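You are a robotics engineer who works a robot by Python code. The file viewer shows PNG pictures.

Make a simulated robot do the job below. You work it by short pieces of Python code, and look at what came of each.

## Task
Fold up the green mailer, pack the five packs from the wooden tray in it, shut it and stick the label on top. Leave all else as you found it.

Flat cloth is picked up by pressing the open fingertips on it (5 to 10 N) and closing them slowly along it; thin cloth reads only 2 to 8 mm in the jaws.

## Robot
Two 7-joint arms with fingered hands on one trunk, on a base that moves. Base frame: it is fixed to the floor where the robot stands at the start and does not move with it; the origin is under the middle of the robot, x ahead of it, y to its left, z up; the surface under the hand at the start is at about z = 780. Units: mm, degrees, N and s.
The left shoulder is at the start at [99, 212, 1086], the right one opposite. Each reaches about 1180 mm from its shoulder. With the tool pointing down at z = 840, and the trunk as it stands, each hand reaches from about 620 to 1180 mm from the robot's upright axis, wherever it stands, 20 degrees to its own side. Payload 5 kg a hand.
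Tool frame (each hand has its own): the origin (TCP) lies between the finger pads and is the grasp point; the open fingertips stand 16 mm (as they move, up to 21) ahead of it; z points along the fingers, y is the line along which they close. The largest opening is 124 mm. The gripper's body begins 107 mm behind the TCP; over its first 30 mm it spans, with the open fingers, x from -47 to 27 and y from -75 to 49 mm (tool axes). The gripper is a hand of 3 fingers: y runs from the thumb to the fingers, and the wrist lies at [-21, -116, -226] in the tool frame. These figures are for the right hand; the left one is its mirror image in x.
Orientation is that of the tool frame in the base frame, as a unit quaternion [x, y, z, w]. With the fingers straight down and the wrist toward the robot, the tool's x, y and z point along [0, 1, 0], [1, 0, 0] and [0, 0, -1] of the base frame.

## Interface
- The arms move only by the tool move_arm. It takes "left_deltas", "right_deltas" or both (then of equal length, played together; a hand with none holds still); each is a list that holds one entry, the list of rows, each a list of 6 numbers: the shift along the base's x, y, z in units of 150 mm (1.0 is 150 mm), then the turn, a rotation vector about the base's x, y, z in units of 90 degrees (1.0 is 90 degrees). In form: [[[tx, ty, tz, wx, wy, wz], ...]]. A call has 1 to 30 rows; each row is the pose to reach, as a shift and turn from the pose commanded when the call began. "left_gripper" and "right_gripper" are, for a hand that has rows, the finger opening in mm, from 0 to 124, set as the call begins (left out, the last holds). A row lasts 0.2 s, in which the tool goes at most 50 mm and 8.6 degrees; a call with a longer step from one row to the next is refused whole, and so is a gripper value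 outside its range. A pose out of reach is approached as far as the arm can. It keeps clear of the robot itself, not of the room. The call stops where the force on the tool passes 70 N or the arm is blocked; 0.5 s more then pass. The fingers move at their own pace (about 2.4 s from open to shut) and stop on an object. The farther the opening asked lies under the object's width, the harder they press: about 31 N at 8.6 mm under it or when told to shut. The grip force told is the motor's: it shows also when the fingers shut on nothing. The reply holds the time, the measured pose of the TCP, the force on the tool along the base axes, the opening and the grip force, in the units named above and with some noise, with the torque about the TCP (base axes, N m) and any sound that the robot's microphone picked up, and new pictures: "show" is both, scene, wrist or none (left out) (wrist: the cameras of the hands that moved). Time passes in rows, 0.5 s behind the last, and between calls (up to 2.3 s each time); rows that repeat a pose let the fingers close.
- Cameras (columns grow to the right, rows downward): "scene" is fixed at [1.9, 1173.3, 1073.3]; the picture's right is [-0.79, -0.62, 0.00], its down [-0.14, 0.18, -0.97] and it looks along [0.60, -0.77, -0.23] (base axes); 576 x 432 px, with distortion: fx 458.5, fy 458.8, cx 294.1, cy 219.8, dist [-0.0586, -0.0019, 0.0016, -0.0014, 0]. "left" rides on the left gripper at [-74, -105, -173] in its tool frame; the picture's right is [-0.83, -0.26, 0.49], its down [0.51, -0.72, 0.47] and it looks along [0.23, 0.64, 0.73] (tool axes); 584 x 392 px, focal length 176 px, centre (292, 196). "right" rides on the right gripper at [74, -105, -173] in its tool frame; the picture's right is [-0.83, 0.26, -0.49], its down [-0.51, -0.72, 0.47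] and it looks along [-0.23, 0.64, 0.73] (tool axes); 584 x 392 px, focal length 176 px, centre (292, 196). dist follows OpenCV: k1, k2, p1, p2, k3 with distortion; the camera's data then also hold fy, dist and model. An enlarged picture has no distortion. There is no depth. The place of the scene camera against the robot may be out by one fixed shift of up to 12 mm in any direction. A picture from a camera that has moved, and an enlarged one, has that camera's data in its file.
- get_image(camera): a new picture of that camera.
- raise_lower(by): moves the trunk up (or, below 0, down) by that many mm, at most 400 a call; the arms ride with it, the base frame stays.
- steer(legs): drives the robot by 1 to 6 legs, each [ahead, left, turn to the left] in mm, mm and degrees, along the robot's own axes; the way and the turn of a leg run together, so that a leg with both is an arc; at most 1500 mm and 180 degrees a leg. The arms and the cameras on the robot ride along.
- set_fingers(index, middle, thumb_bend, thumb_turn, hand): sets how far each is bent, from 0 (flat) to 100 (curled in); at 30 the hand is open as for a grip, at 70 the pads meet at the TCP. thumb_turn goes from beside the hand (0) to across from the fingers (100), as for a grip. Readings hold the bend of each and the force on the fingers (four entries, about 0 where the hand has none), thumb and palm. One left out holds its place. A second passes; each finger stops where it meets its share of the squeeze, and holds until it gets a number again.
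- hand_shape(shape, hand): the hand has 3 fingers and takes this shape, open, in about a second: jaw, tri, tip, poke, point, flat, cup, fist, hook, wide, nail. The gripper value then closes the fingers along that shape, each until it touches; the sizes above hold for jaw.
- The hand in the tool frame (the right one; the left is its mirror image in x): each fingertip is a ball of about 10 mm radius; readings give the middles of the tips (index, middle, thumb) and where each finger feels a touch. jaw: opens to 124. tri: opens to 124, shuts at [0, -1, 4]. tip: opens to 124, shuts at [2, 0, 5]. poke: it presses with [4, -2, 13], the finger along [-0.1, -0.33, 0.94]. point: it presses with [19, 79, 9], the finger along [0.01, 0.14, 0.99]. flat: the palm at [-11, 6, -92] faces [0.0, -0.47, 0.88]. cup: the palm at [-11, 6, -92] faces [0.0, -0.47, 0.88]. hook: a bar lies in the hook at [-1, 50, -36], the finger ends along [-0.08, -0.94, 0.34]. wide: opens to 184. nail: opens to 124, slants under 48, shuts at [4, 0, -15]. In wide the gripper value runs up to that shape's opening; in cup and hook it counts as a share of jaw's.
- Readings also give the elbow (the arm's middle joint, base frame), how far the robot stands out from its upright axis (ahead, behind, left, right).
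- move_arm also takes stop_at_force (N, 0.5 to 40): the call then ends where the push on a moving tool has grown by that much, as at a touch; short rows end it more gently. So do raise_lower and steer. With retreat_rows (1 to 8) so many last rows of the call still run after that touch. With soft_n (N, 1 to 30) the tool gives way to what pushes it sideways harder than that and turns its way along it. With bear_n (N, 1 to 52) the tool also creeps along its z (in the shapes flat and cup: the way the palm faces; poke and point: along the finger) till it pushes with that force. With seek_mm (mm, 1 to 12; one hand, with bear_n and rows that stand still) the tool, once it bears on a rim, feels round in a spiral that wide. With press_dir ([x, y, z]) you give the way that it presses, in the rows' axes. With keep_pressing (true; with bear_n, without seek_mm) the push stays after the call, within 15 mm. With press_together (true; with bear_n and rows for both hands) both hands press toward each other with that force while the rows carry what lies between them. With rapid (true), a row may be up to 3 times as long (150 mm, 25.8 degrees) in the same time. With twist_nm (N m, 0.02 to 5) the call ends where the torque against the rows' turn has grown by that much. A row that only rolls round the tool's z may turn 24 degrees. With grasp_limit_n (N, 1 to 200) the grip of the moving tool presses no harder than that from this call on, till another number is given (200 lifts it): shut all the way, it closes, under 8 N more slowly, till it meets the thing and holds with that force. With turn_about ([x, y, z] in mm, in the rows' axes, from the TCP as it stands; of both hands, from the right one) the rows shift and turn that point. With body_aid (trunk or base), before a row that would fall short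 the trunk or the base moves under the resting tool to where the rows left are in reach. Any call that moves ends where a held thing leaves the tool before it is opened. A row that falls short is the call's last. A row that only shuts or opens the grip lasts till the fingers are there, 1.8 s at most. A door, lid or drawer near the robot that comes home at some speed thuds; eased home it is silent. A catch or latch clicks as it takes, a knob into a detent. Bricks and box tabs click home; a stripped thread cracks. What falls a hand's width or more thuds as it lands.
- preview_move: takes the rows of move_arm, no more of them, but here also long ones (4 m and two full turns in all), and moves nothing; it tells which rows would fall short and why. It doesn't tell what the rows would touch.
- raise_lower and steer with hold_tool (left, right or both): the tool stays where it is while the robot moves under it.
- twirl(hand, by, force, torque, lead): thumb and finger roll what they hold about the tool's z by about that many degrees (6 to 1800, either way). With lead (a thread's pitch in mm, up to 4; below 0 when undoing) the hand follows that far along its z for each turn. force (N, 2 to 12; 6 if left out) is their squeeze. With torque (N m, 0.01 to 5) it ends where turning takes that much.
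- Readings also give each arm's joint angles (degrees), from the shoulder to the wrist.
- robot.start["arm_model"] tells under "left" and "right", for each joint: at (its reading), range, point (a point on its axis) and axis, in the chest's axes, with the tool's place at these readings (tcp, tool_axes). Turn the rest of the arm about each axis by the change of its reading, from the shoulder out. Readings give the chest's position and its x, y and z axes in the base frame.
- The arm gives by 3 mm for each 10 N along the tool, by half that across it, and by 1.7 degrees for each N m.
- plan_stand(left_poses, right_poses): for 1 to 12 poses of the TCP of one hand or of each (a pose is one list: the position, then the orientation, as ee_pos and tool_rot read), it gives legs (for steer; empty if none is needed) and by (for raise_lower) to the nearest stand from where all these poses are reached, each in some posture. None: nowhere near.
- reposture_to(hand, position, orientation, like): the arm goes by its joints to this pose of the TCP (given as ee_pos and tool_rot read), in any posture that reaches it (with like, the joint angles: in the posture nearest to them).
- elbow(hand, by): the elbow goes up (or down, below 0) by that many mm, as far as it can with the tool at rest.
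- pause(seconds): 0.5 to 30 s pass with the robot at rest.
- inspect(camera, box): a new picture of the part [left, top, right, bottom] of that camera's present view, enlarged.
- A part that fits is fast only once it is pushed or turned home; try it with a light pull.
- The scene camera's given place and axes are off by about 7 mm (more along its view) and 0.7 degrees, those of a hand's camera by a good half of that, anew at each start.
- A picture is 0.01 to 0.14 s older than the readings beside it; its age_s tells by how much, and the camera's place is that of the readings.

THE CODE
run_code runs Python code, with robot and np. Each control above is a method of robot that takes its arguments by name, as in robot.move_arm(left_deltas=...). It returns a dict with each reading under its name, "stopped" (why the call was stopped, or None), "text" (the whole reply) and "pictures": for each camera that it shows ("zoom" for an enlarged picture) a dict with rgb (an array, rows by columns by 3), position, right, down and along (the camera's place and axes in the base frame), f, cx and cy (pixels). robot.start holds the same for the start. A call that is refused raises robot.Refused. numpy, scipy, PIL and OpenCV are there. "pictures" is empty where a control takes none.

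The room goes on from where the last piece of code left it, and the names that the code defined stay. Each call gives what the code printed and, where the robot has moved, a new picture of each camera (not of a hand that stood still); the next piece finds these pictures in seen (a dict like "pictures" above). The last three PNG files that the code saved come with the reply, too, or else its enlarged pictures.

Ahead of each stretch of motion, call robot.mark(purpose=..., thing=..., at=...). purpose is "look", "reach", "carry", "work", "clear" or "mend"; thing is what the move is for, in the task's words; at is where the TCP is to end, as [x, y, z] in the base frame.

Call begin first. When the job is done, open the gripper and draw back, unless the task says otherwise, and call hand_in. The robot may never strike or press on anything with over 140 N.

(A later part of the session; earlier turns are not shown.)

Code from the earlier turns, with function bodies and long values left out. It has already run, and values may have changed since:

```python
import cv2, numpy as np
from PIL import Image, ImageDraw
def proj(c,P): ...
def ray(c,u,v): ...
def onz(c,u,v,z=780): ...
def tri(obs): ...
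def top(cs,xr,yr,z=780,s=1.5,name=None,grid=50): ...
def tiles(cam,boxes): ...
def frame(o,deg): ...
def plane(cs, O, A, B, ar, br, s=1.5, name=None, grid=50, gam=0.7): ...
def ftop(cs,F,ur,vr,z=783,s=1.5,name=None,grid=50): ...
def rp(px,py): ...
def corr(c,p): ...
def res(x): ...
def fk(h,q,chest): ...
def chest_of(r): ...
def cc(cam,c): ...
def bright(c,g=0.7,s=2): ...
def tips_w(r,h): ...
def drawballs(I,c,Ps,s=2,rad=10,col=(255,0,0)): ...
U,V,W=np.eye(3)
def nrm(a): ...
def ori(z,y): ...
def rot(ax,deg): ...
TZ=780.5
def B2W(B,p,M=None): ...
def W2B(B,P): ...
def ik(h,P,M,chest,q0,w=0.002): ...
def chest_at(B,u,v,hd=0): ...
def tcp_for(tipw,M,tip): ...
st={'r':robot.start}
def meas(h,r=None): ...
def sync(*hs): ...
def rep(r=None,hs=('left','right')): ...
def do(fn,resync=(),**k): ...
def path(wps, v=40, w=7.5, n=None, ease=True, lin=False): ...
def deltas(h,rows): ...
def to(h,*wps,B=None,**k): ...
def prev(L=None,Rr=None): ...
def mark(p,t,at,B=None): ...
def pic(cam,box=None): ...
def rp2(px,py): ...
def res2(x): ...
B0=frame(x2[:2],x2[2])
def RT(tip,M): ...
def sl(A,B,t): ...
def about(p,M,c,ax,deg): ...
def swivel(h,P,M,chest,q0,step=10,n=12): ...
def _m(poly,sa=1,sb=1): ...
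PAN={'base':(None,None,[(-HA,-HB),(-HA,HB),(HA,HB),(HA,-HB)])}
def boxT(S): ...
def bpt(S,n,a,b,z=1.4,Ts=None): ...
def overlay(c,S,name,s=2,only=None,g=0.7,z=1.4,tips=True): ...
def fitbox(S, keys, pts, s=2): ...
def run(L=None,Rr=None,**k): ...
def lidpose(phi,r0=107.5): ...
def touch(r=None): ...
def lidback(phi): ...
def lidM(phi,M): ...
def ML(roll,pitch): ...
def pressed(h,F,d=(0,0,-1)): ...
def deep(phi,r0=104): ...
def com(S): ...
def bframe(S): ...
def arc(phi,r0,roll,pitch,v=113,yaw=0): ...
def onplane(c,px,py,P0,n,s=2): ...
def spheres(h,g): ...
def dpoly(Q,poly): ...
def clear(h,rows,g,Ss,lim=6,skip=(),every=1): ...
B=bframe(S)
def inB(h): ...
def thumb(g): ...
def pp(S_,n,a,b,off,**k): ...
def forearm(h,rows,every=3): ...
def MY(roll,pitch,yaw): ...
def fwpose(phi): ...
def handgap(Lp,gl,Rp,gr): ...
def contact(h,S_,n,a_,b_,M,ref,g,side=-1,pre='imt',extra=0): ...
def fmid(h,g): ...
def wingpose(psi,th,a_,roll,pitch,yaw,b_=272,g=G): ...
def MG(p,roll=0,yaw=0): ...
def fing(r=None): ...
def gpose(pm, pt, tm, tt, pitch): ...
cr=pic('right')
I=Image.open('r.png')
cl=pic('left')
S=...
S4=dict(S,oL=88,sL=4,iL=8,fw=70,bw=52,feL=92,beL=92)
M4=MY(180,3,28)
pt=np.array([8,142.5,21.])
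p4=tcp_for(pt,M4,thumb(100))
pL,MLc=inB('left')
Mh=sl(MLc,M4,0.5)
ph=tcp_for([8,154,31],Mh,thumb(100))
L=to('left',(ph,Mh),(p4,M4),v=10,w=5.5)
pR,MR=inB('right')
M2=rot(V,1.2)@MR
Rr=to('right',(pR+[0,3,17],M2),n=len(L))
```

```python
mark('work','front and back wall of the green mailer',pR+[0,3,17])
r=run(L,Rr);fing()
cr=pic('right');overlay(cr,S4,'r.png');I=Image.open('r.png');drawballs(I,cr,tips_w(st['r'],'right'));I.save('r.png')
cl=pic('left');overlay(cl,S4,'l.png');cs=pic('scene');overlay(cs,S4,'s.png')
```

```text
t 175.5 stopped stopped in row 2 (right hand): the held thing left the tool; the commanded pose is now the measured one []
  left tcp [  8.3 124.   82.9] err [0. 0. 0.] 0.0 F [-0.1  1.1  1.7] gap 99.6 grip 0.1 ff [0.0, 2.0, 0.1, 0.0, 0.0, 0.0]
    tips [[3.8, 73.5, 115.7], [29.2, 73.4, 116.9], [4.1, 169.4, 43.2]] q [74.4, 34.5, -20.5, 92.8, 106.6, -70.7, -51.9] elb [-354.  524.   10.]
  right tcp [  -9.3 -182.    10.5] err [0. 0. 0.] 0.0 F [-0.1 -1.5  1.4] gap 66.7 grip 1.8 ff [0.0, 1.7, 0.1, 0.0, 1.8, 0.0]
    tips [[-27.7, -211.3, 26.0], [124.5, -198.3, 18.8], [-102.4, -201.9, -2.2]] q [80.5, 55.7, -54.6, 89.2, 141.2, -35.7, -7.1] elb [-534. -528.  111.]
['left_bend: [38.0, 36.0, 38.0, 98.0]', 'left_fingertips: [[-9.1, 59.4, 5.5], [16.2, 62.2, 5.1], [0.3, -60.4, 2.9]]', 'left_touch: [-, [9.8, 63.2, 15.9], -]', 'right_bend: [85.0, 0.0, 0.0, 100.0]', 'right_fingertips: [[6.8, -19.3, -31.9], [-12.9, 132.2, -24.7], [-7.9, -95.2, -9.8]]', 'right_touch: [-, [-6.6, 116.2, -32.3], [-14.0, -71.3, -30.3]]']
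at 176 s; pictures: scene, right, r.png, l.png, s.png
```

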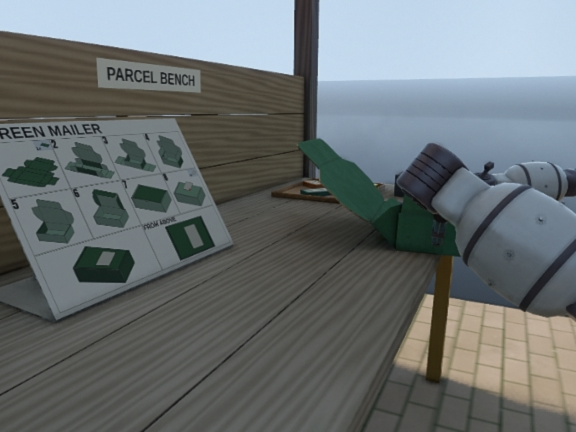

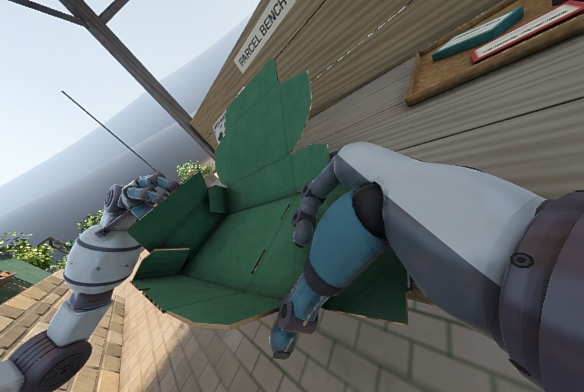

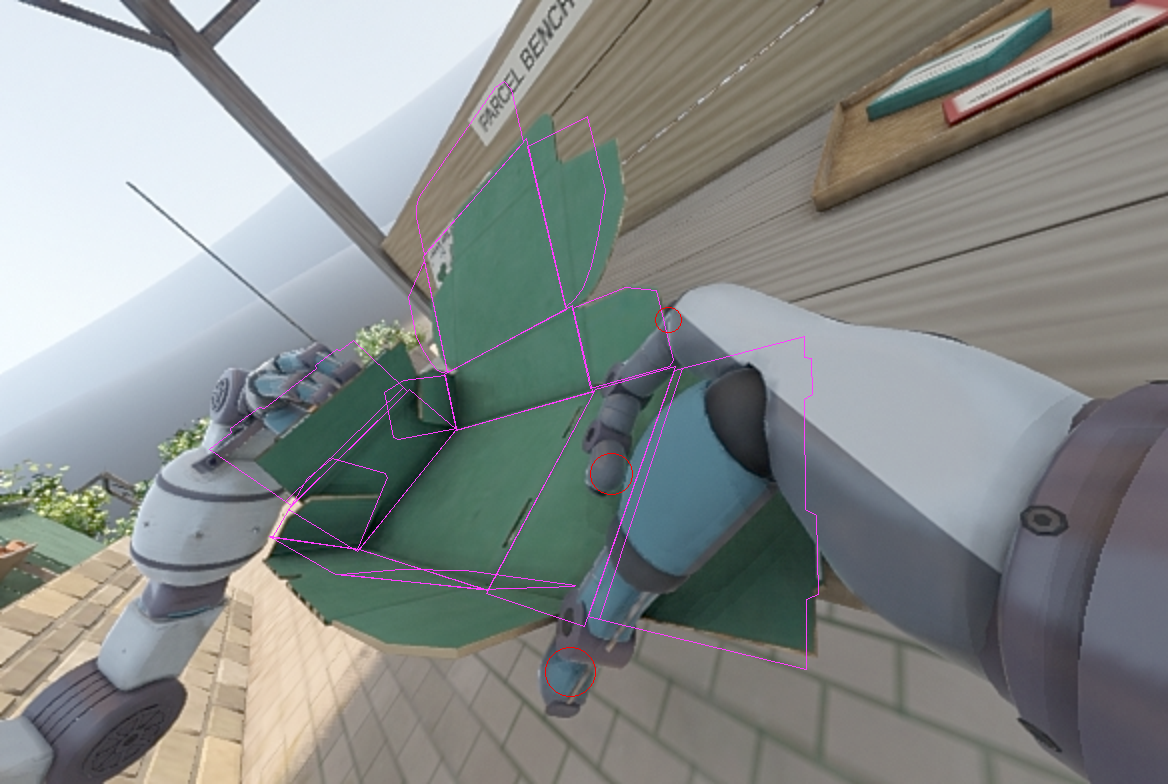

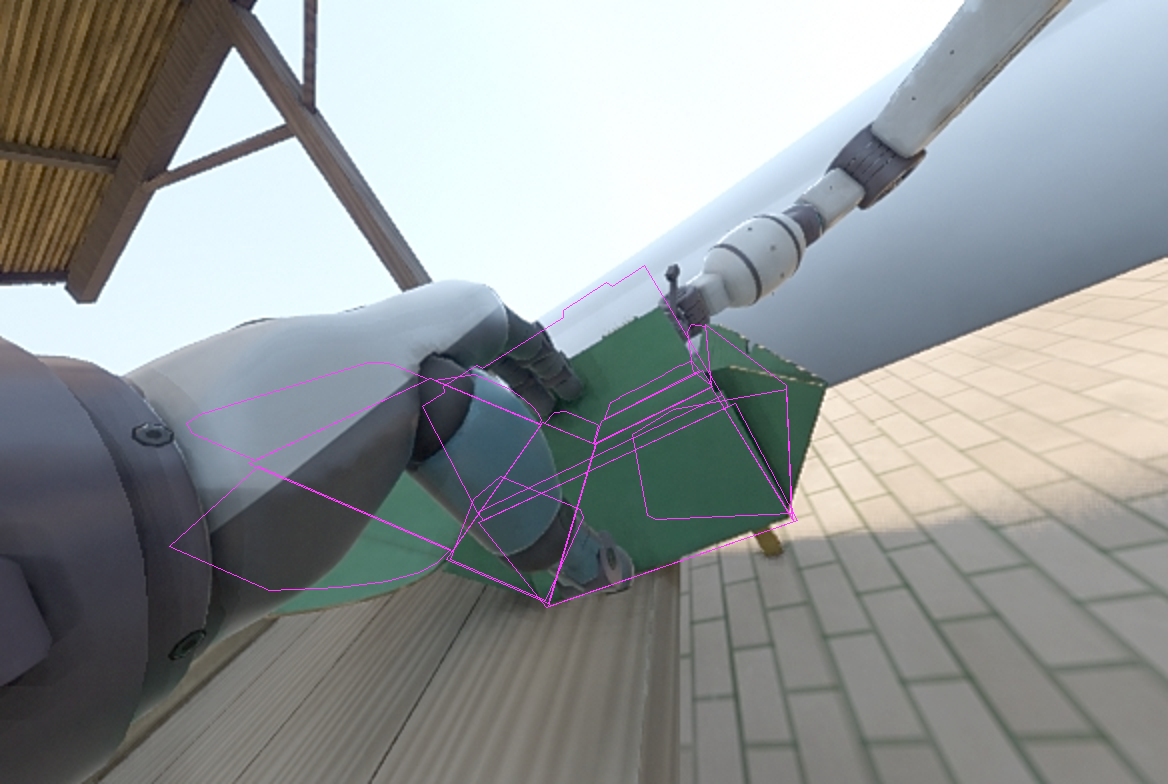

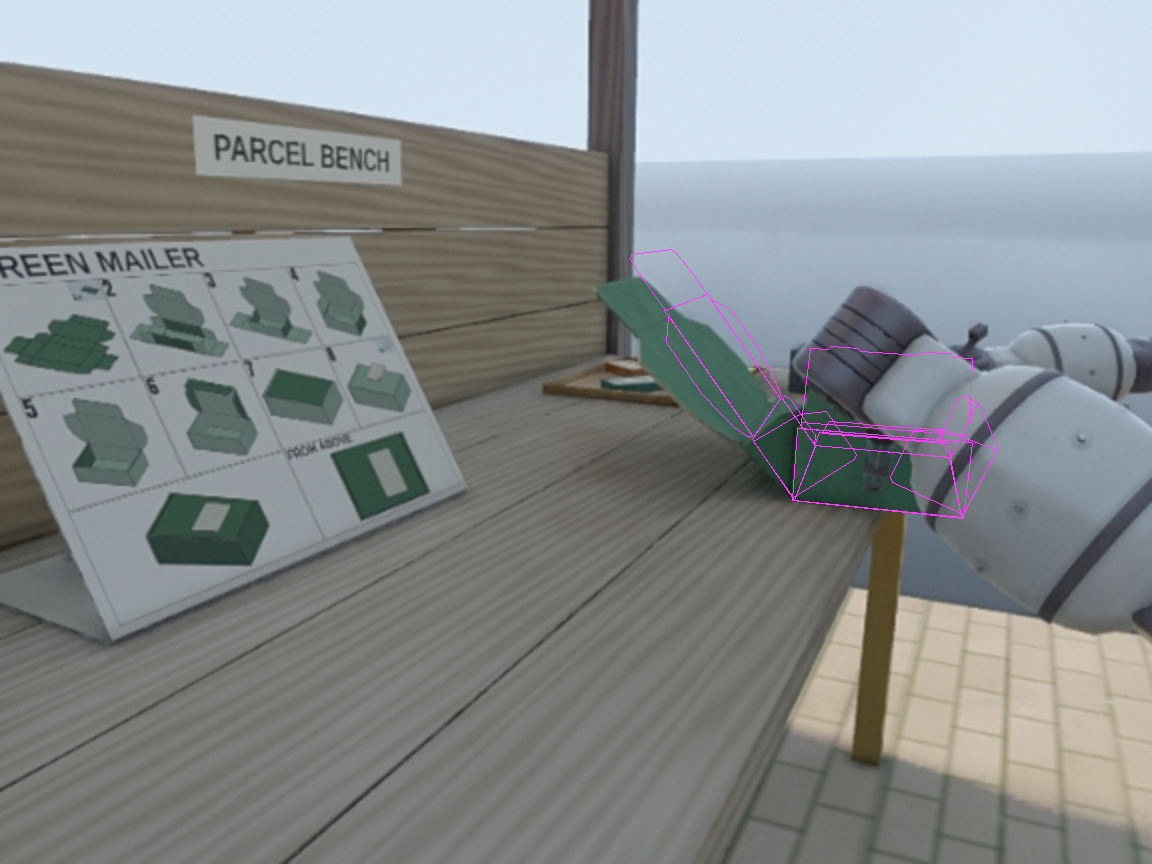

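```python
L=to('left',(ph,Mh),(p4,M4),v=10,w=5.5)
Rr=to('right',(pR+[-1,3,7],sl(MR,M2,.4)),(pR+[0,5,17],M2),n=len(L))
r=run(L,Rr);fing()
def look(S_,cams='rls'):
    global cr,cl,cs
    if 'r' in cams: cr=pic('right');overlay(cr,S_,'r.png');I=Image.open('r.png');drawballs(I,cr,tips_w(st['r'],'right'));I.save('r.png')
    if 'l' in cams: cl=pic('left');overlay(cl,S_,'l.png')
    if 's' in cams: cs=pic('scene');overlay(cs,S_,'s.png')
look(S4)
```

```text
t 176.6 stopped stopped in row 2 (right hand): the held thing left the tool; the commanded pose is now the measured one []
  left tcp [  8.  125.5  83.7] err [0. 0. 0.] 0.0 F [0.2 0.7 1.3] gap 98.2 grip 0.1 ff [0.1, 1.9, 0.1, 0.1, 0.1, 0.0]
    tips [[3.9, 75.6, 117.4], [27.7, 78.1, 117.1], [3.5, 170.1, 43.1]] q [73.4, 34.3, -19.6, 93.4, 106.9, -69.7, -52.3] elb [-357.  524.    4.]
  right tcp [ -10.3 -182.5   10.7] err [0. 0. 0.] 0.0 F [ 0.  -2.2 -0.5] gap 66.1 grip 1.4 ff [0.1, 1.6, 0.0, 0.1, 0.3, 0.0]
    tips [[-27.0, -211.2, 26.2], [123.3, -197.8, 19.7], [-104.8, -199.9, 5.2]] q [80.3, 55.7, -54.4, 89.2, 141.3, -35.8, -7.4] elb [-536. -526.  108.]
['left_bend: [38.0, 38.0, 38.0, 98.0]', 'left_fingertips: [[-9.1, 59.4, 5.5], [14.8, 59.2, 4.8], [0.3, -60.4, 2.9]]', 'left_touch: [-, [9.8, 60.3, 16.2], -]', 'right_bend: [85.0, 0.0, 0.0, 100.0]', 'right_fingertips: [[6.8, -17.5, -31.5], [-12.4, 132.1, -23.6], [0.1, -95.8, -10.1]]', 'right_touch: [-, [-6.5, 114.6, -30.2], -]']
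at 177 s; pictures: scene, r.png, l.png, s.png
```

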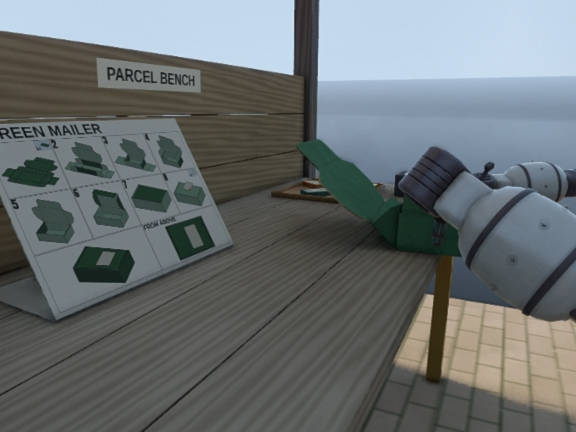

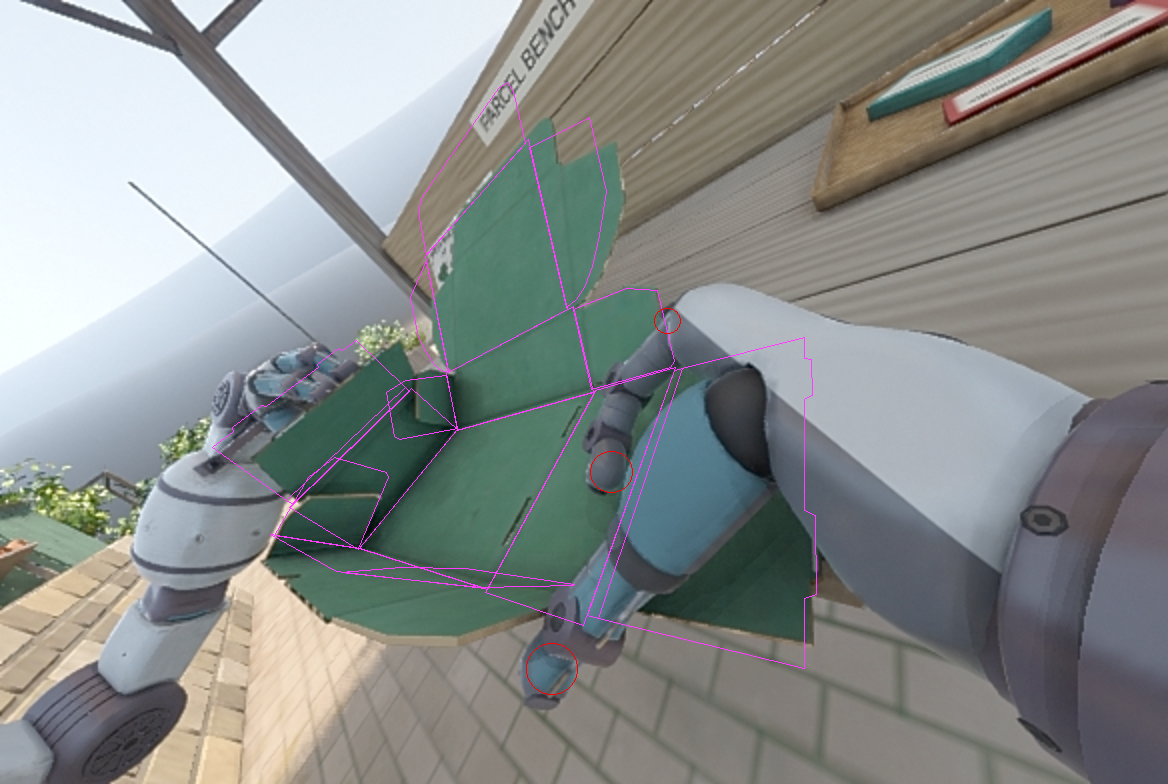

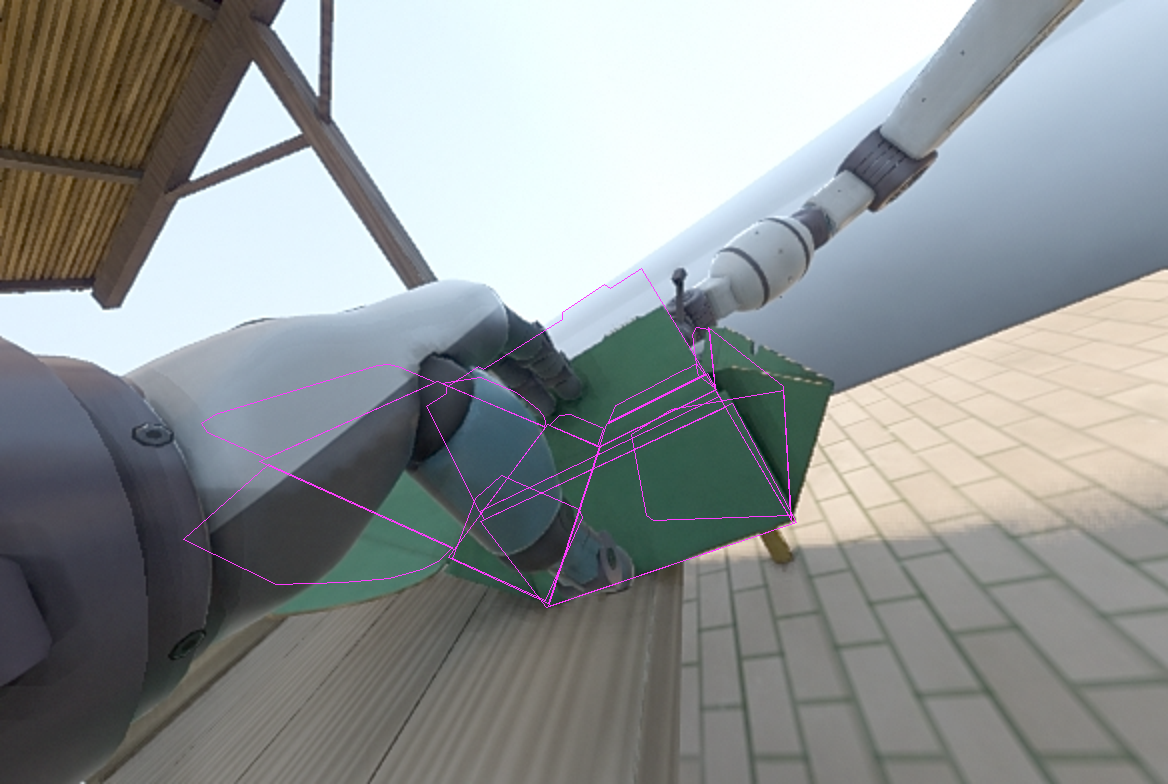

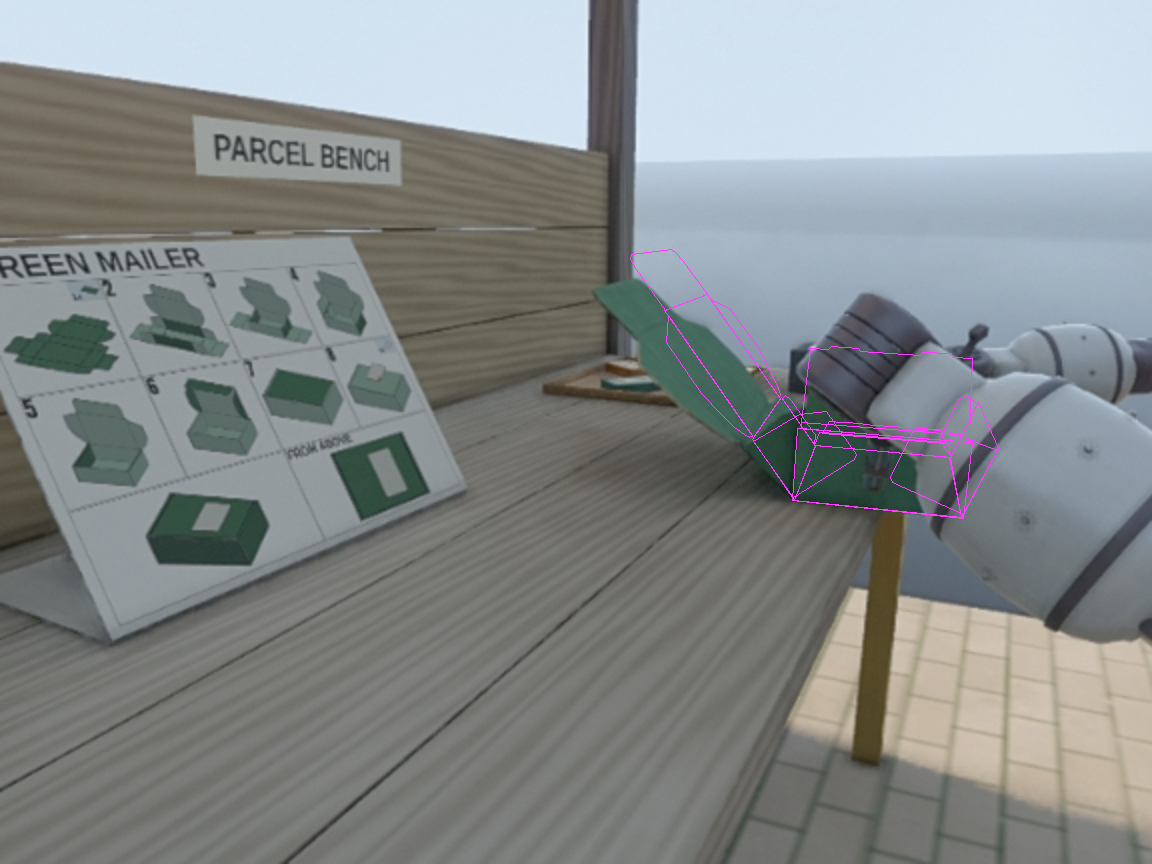

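```python
L=to('left',(ph,Mh),(p4,M4),v=10,w=5.5)
Rr=to('right',(pR+[0,3,8],sl(MR,M2,.4)),(pR+[2,5,18],M2),n=len(L))
r=run(L,Rr);fing()
look(S4)
```

```text
t 177.6 stopped stopped in row 2 (right hand): the held thing left the tool; the commanded pose is now the measured one []
  left tcp [  8.1 125.7  84.9] err [0. 0. 0.] 0.0 F [0.3 1.2 1.2] gap 98.1 grip 0.0 ff [0.0, 1.8, 0.1, 0.0, 0.0, 0.0]
    tips [[3.8, 76.0, 118.9], [27.6, 78.5, 118.7], [3.7, 170.0, 44.0]] q [73.3, 34.3, -19.4, 93.4, 106.9, -69.6, -52.4] elb [-357.  521.    5.]
  right tcp [ -10.4 -181.2   10.2] err [0. 0. 0.] 0.0 F [-0.2 -1.5 -0.5] gap 63.2 grip 1.2 ff [0.0, 0.3, 0.1, 0.0, 1.6, 0.1]
    tips [[-27.0, -210.0, 25.6], [124.4, -199.7, 18.6], [-101.0, -196.5, 1.6]] q [80.4, 55.7, -54.4, 89.1, 141.3, -36.0, -7.4] elb [-536. -526.  108.]
['left_bend: [38.0, 38.0, 38.0, 98.0]', 'left_fingertips: [[-9.1, 59.4, 5.5], [14.8, 59.2, 4.8], [0.3, -60.4, 2.9]]', 'left_touch: [-, [9.7, 60.4, 15.7], -]', 'right_bend: [85.0, 0.0, 7.0, 100.0]', 'right_fingertips: [[6.8, -17.5, -31.5], [-14.5, 132.8, -27.0], [-2.3, -92.0, -7.0]]', 'right_touch: [-, -, [3.9, -74.6, -21.4]]']
at 178 s; pictures: scene, r.png, l.png, s.png
```

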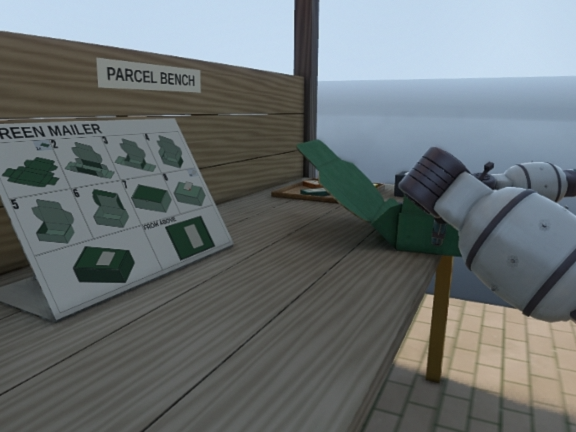

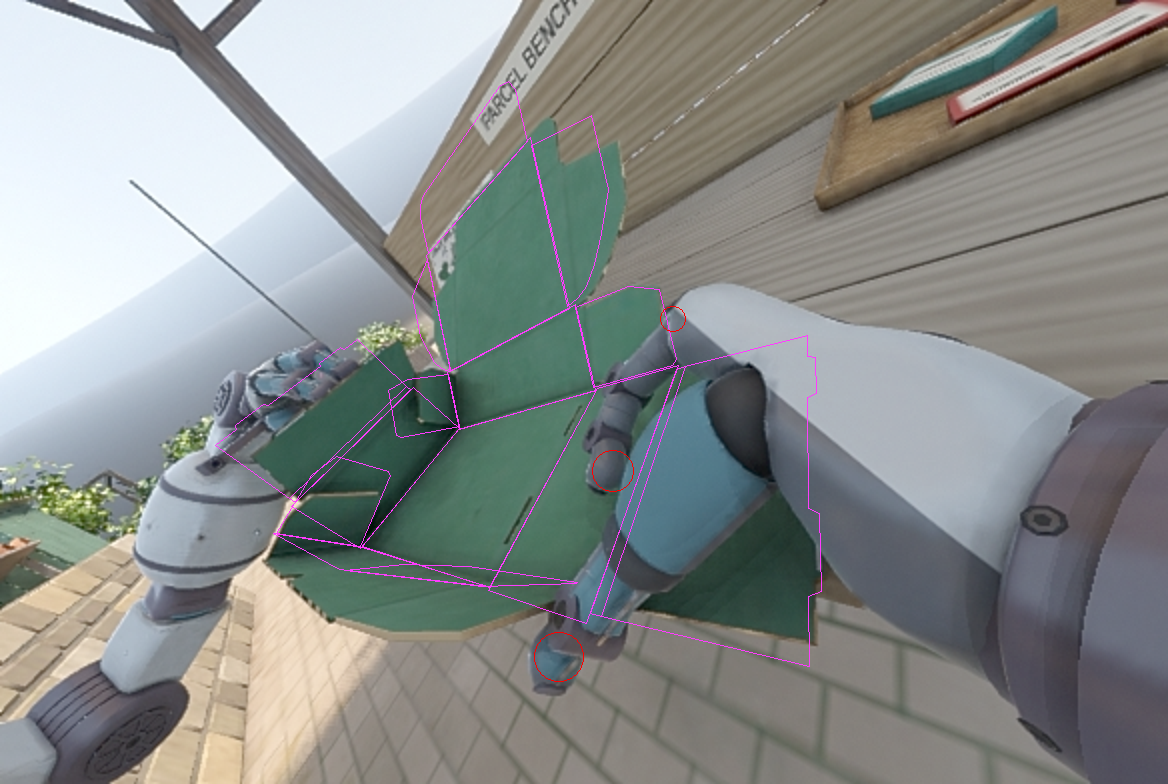

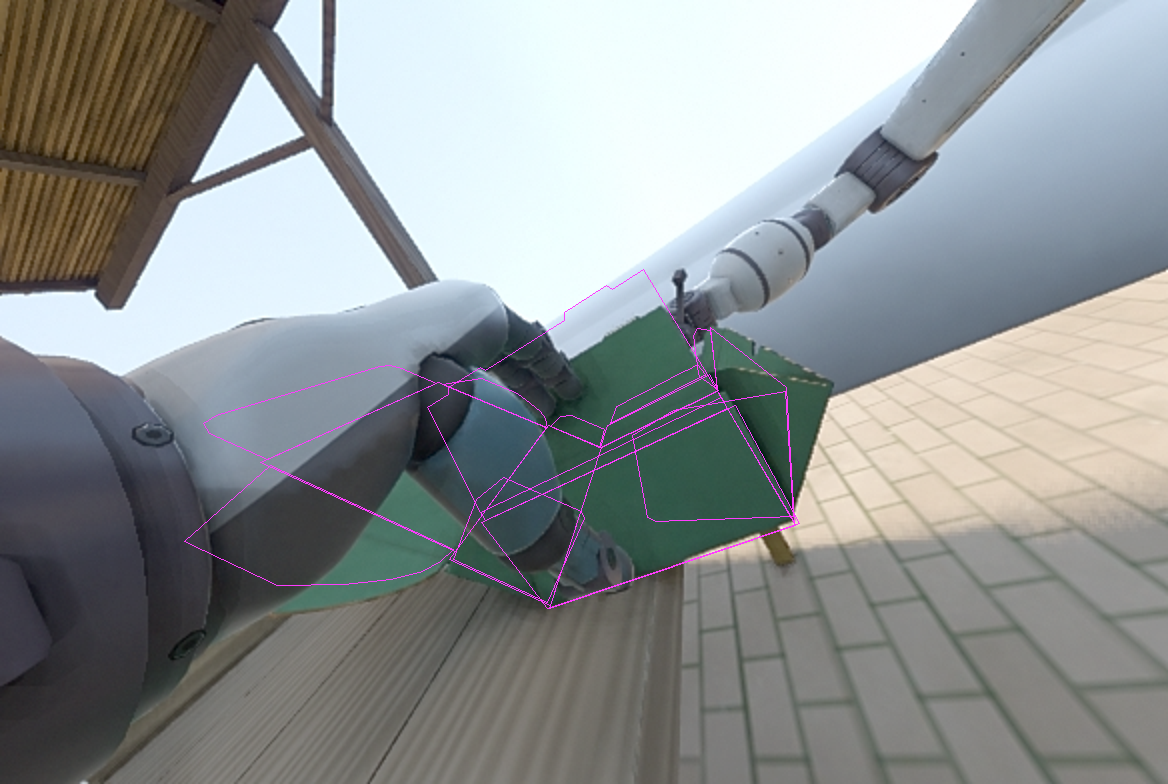

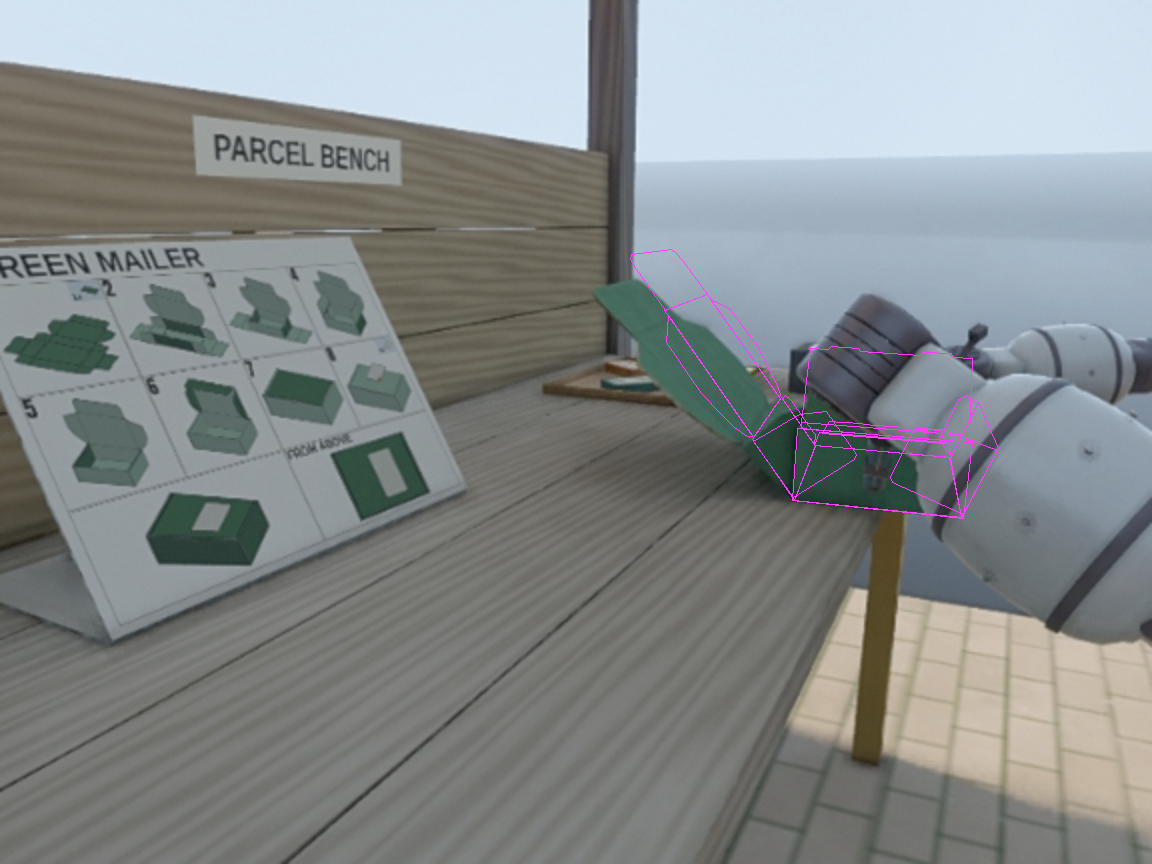

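```python
r=do(robot.set_fingers,middle=8,thumb_bend=13,thumb_turn=87,hand='right');rep(r);fing()
look(S4,'r')
```

```text
t 179.1 stopped None []
  left tcp [  8.1 125.8  84.8] err [ 0.   0.1 -0.1] 0.2 F [0.1 2.  1.4] gap 97.8 grip 0.1 ff [0.3, 1.6, 0.1, 0.0, 0.0, 0.0]
    tips [[4.1, 76.1, 118.8], [29.2, 78.4, 119.2], [3.5, 170.1, 43.9]] q [73.3, 34.3, -19.4, 93.4, 106.9, -69.6, -52.4] elb [-357.  521.    5.]
  right tcp [ -10.1 -181.5   10.2] err [ 0.3 -0.3  0. ] 0.2 F [-0.2 -1.6  0.5] gap 56.3 grip 0.8 ff [0.0, 0.8, 0.1, 0.0, 1.4, 0.0]
    tips [[-26.7, -210.3, 25.6], [114.6, -190.1, 10.5], [-91.5, -189.5, 5.3]] q [80.3, 55.7, -54.3, 89.1, 141.3, -36.0, -7.5] elb [-534. -528.  109.]
['left_bend: [38.0, 38.0, 38.0, 98.0]', 'left_fingertips: [[-9.1, 59.4, 5.5], [16.1, 59.9, 4.6], [0.3, -60.4, 2.9]]', 'left_touch: [-, [10.0, 60.6, 16.4], -]', 'right_bend: [85.0, 5.0, 29.0, 95.0]', 'right_fingertips: [[6.8, -17.5, -31.5], [-17.8, 122.9, -14.4], [2.7, -81.9, -1.8]]', 'right_touch: [-, [-9.9, 109.0, -25.6], [9.7, -66.6, -17.7]]']
at 179 s; pictures: scene, right, r.png
```

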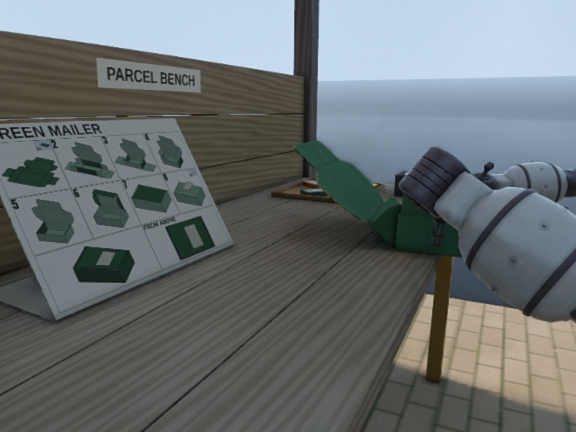

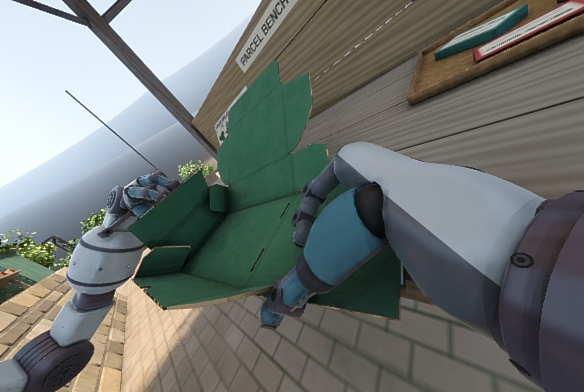

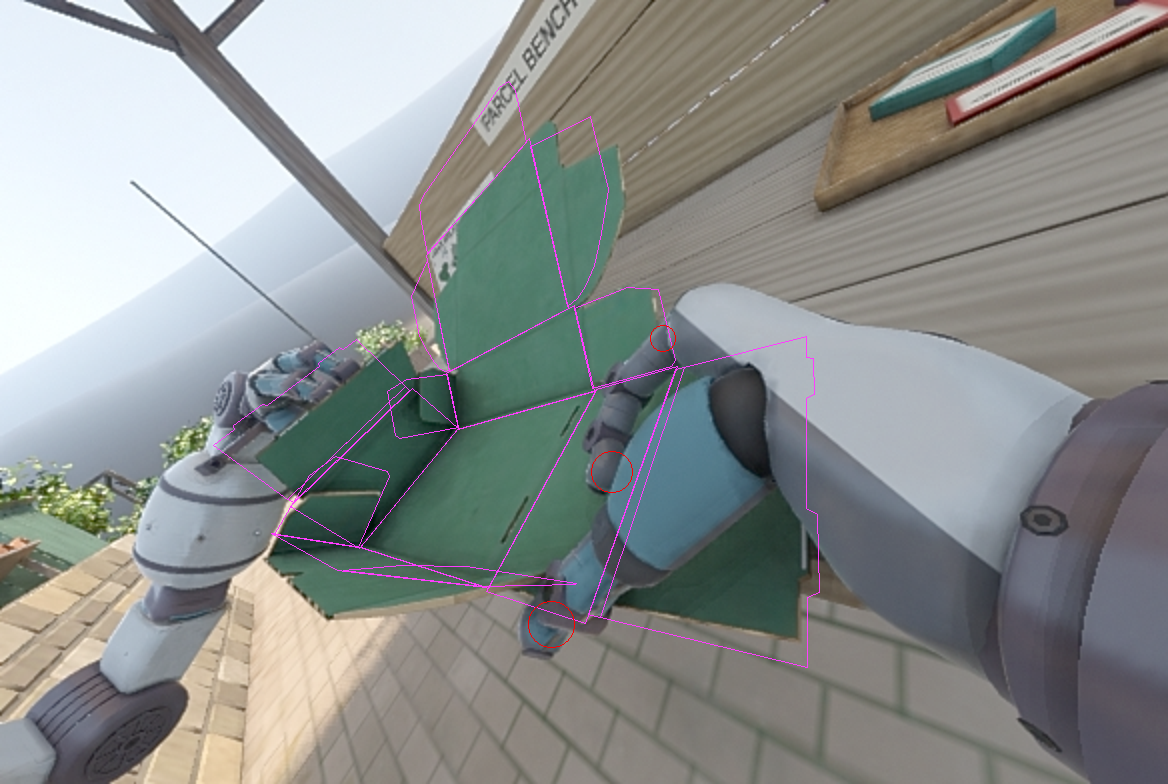

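```python
L=to('left',(ph,Mh),(p4,M4),v=10,w=5.5)
Rr=to('right',(pR+[0,2,9],sl(MR,M2,.4)),(pR+[1,4,20],M2),n=len(L))
r=run(L,Rr);fing()
look(S4)
```

```text
t 181.8 stopped None []
  left tcp [  8.6 143.3  79.6] err [ 0.6  0.9 -1.5] 0.3 F [-0.4  2.2  0.4] gap 101.1 grip 5.2 ff [0.5, 0.1, 0.1, 0.1, 2.1, 0.0]
    tips [[5.6, 132.9, 137.1], [26.7, 143.6, 137.7], [9.5, 142.5, 19.0]] q [49.0, 11.4, 4.7, 96.9, 128.3, -52.9, -88.7] elb [-507.  377. -144.]
  right tcp [  -9.8 -175.7   32. ] err [-0.7  0.6  0.7] 0.2 F [-0.8 -1.7 -0.9] gap 56.2 grip 1.0 ff [0.0, 0.5, 0.0, 0.0, 1.3, 0.1]
    tips [[-26.0, -204.6, 47.7], [108.4, -182.0, 29.0], [-92.7, -177.1, 50.3]] q [82.7, 56.4, -55.5, 90.6, 139.9, -35.6, -3.1] elb [-531. -529.  123.]
['left_bend: [39.0, 38.0, 36.0, 99.0]', 'left_fingertips: [[-7.7, 57.8, 4.5], [15.9, 58.5, 5.0], [0.6, -60.4, 4.5]]', 'left_touch: [[-13.3, 63.5, 14.7], -, [-3.3, -68.3, 14.5]]', 'right_bend: [85.0, 8.0, 35.0, 88.0]', 'right_fingertips: [[6.8, -17.5, -31.5], [-16.8, 116.6, -11.6], [25.1, -81.1, -2.7]]', 'right_touch: [-, [-8.0, 96.4, -35.7], [25.5, -67.2, -20.8]]']
at 182 s; pictures: scene, right, left, r.png, l.png, s.png
```

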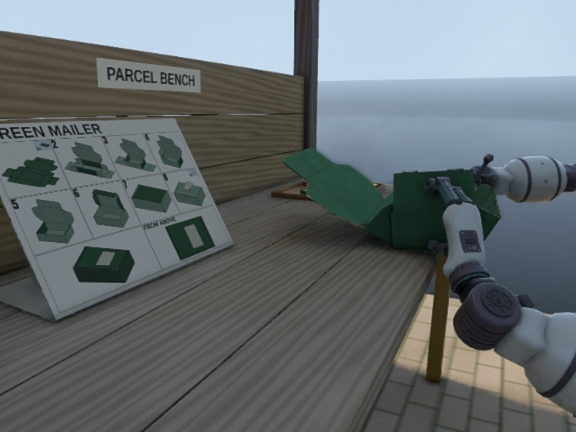

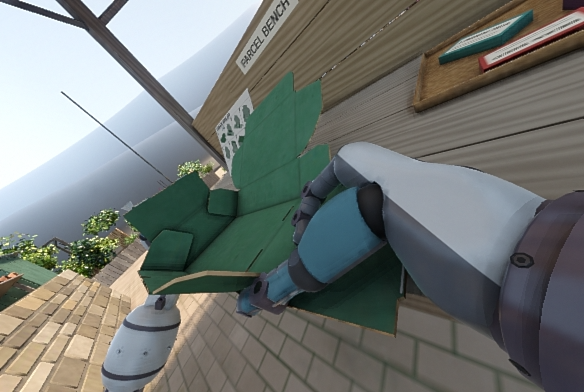

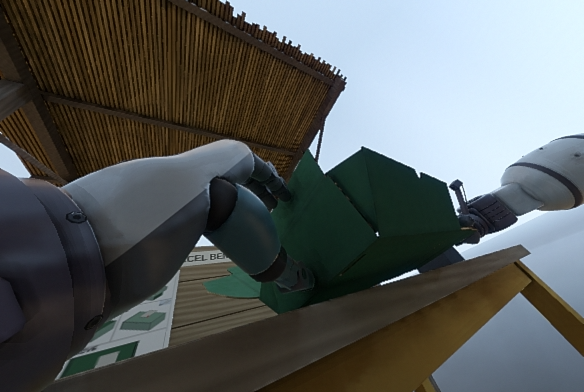

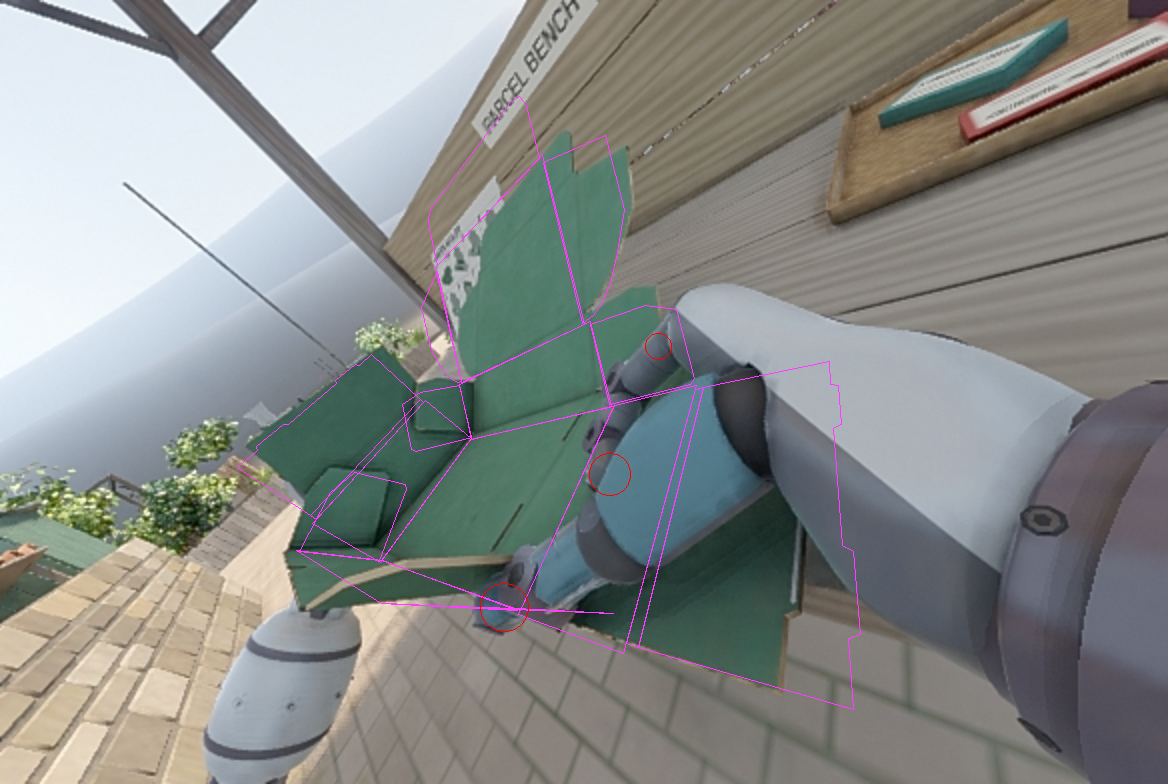

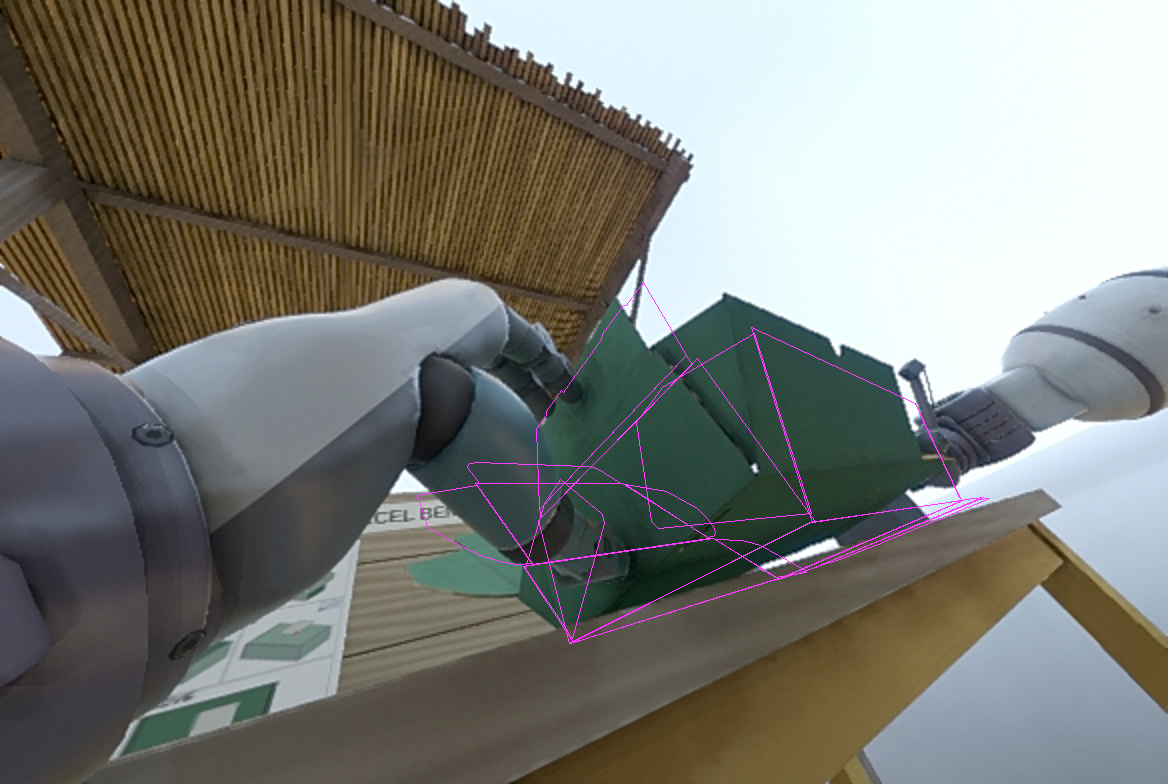

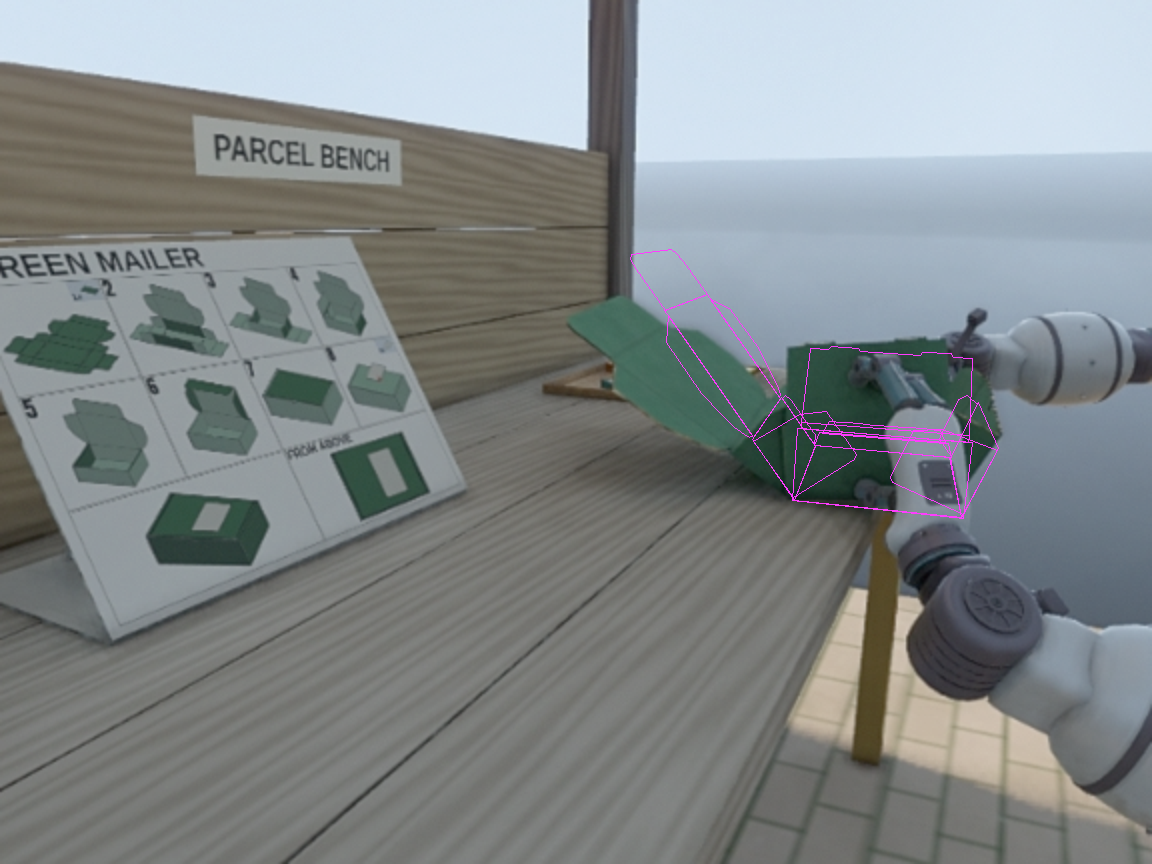

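```python
def boxT(S):
    T=np.eye(4);T[:3,:3]=rot(W,S.get('yaw',0)+1e-9);T[:3,3]=[S.get('du',0),S.get('dv',0),S.get('dw',0)]
    Q=np.eye(4);Q[:3,:3]=rot(U,-S.get('rx',0)+1e-9)@rot(V,S.get('ry',0)+1e-9);c=np.array([83.7,127.8,0]);Q[:3,3]=c-Q[:3,:3]@c
    G=np.eye(4);G[:3,:3]=B0[1];G[:3,3]=B0[0]+[0,0,TZ]
    Ts={'base':G@T@Q}
    for n,(par,hg,poly) in PAN.items():
        if par is None: continue
        c=np.array([*hg[0],1.4]);Hh=np.eye(4);Hh[:3,:3]=rot([*hg[1],0],S.get(n,0)+1e-9);Hh[:3,3]=c-Hh[:3,:3]@c
        Ts[n]=Ts[par]@Hh
    return Ts
S5=fitbox(dict(S4,ry=7,rx=2,bw=42,feR=20,beR=10,fw=62),['du','dv','yaw','rx','ry','fw','bw','feR','beR','oL','iL','feL','beL'],
 [(cr,'iR',-78.5,-288.7,779,687),(cr,'base',-83.7,127.8,378,548),(cr,'base',83.7,127.8,475,433),(cr,'fw',-162,125.5,286,555),(cr,'fw',-162,-125.5,302,607),(cr,'dR',295.3,-185.6,627,147),(cr,'iL',-78.5,288.7,247,444),(cr,'iL',78.5,288.7,382,347),(cr,'beR',144.3,-204.2,654,287),(cr,'feR',-144.3,-204.2,400,563),(cr,'feL',-90,204.2,388,485),(cr,'beL',90,204.2,415,431),
  (cl,'oL',-85.4,127.8,754,474),(cl,'oL',85.4,127.8,565,632),(cl,'fw',-162,125.5,726,294),(cl,'fw',-162,-125.5,892,367),(cl,'iL',-78.5,288.7,616,299),(cl,'oL',-85.4,206.5,666,366),(cs,'iL',78.5,288.7,788,348),(cs,'tuck',399.5,93,567,322)])
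overlay(cr,S5,'r.png');overlay(cl,S5,'l.png');overlay(cs,S5,'s.png')
for a,b in ((-83.7,127.8),(83.7,127.8),(-83.7,-127.8),(83.7,-127.8)): print(W2B(B,bpt(S5,'base',a,b)).round(1))
for n,a in (('feR',-90),('feR',-144),('beR',90),('beR',144)): print(n,W2B(B,bpt(S5,n,a,-204.2)).round(1))
```

```text
{'du': np.float64(-95.6), 'dv': np.float64(-0.5), 'yaw': np.float64(4.6), 'rx': np.float64(5.0), 'ry': np.float64(3.8), 'fw': np.float64(58.4), 'bw': np.float64(37.7), 'feR': np.float64(15.3), 'beR': np.float64(7.2), 'oL': np.float64(92.4), 'iL': np.float64(8.3), 'feL': np.float64(66.3), 'beL': np.float64(57.5)} res mm [-3.5 -2.6 -1.5  0.7 -0.3  4.1 -0.2 -8.7 -3.1 -5.9  6.2  3.2 -2.5  1.3  1.  -2.4  1.4 -3.6 -1.3 -0.2 -8.8 -6.1 -0.2  0.3  6.8 11.3  2.2 10.5  2.6
  5.8  5.5 -0.6  0.2 -4.1 -1.3 -3.4  6.4 -0.3 -0.6 -6.6]
[-76.2 134.3  12.3]
[ 90.6 126.5   1.4]
[ -86.6 -120.1   34.8]
[  80.3 -127.9   23.8]
feR [ -73.9 -192.6   56.6]
feR [ -98.9 -187.4  104.1]
beR [  76.9 -202.3   42.2]
beR [ 121.8 -201.4   72.2]
at 182 s; pictures: r.png, l.png, s.png
```

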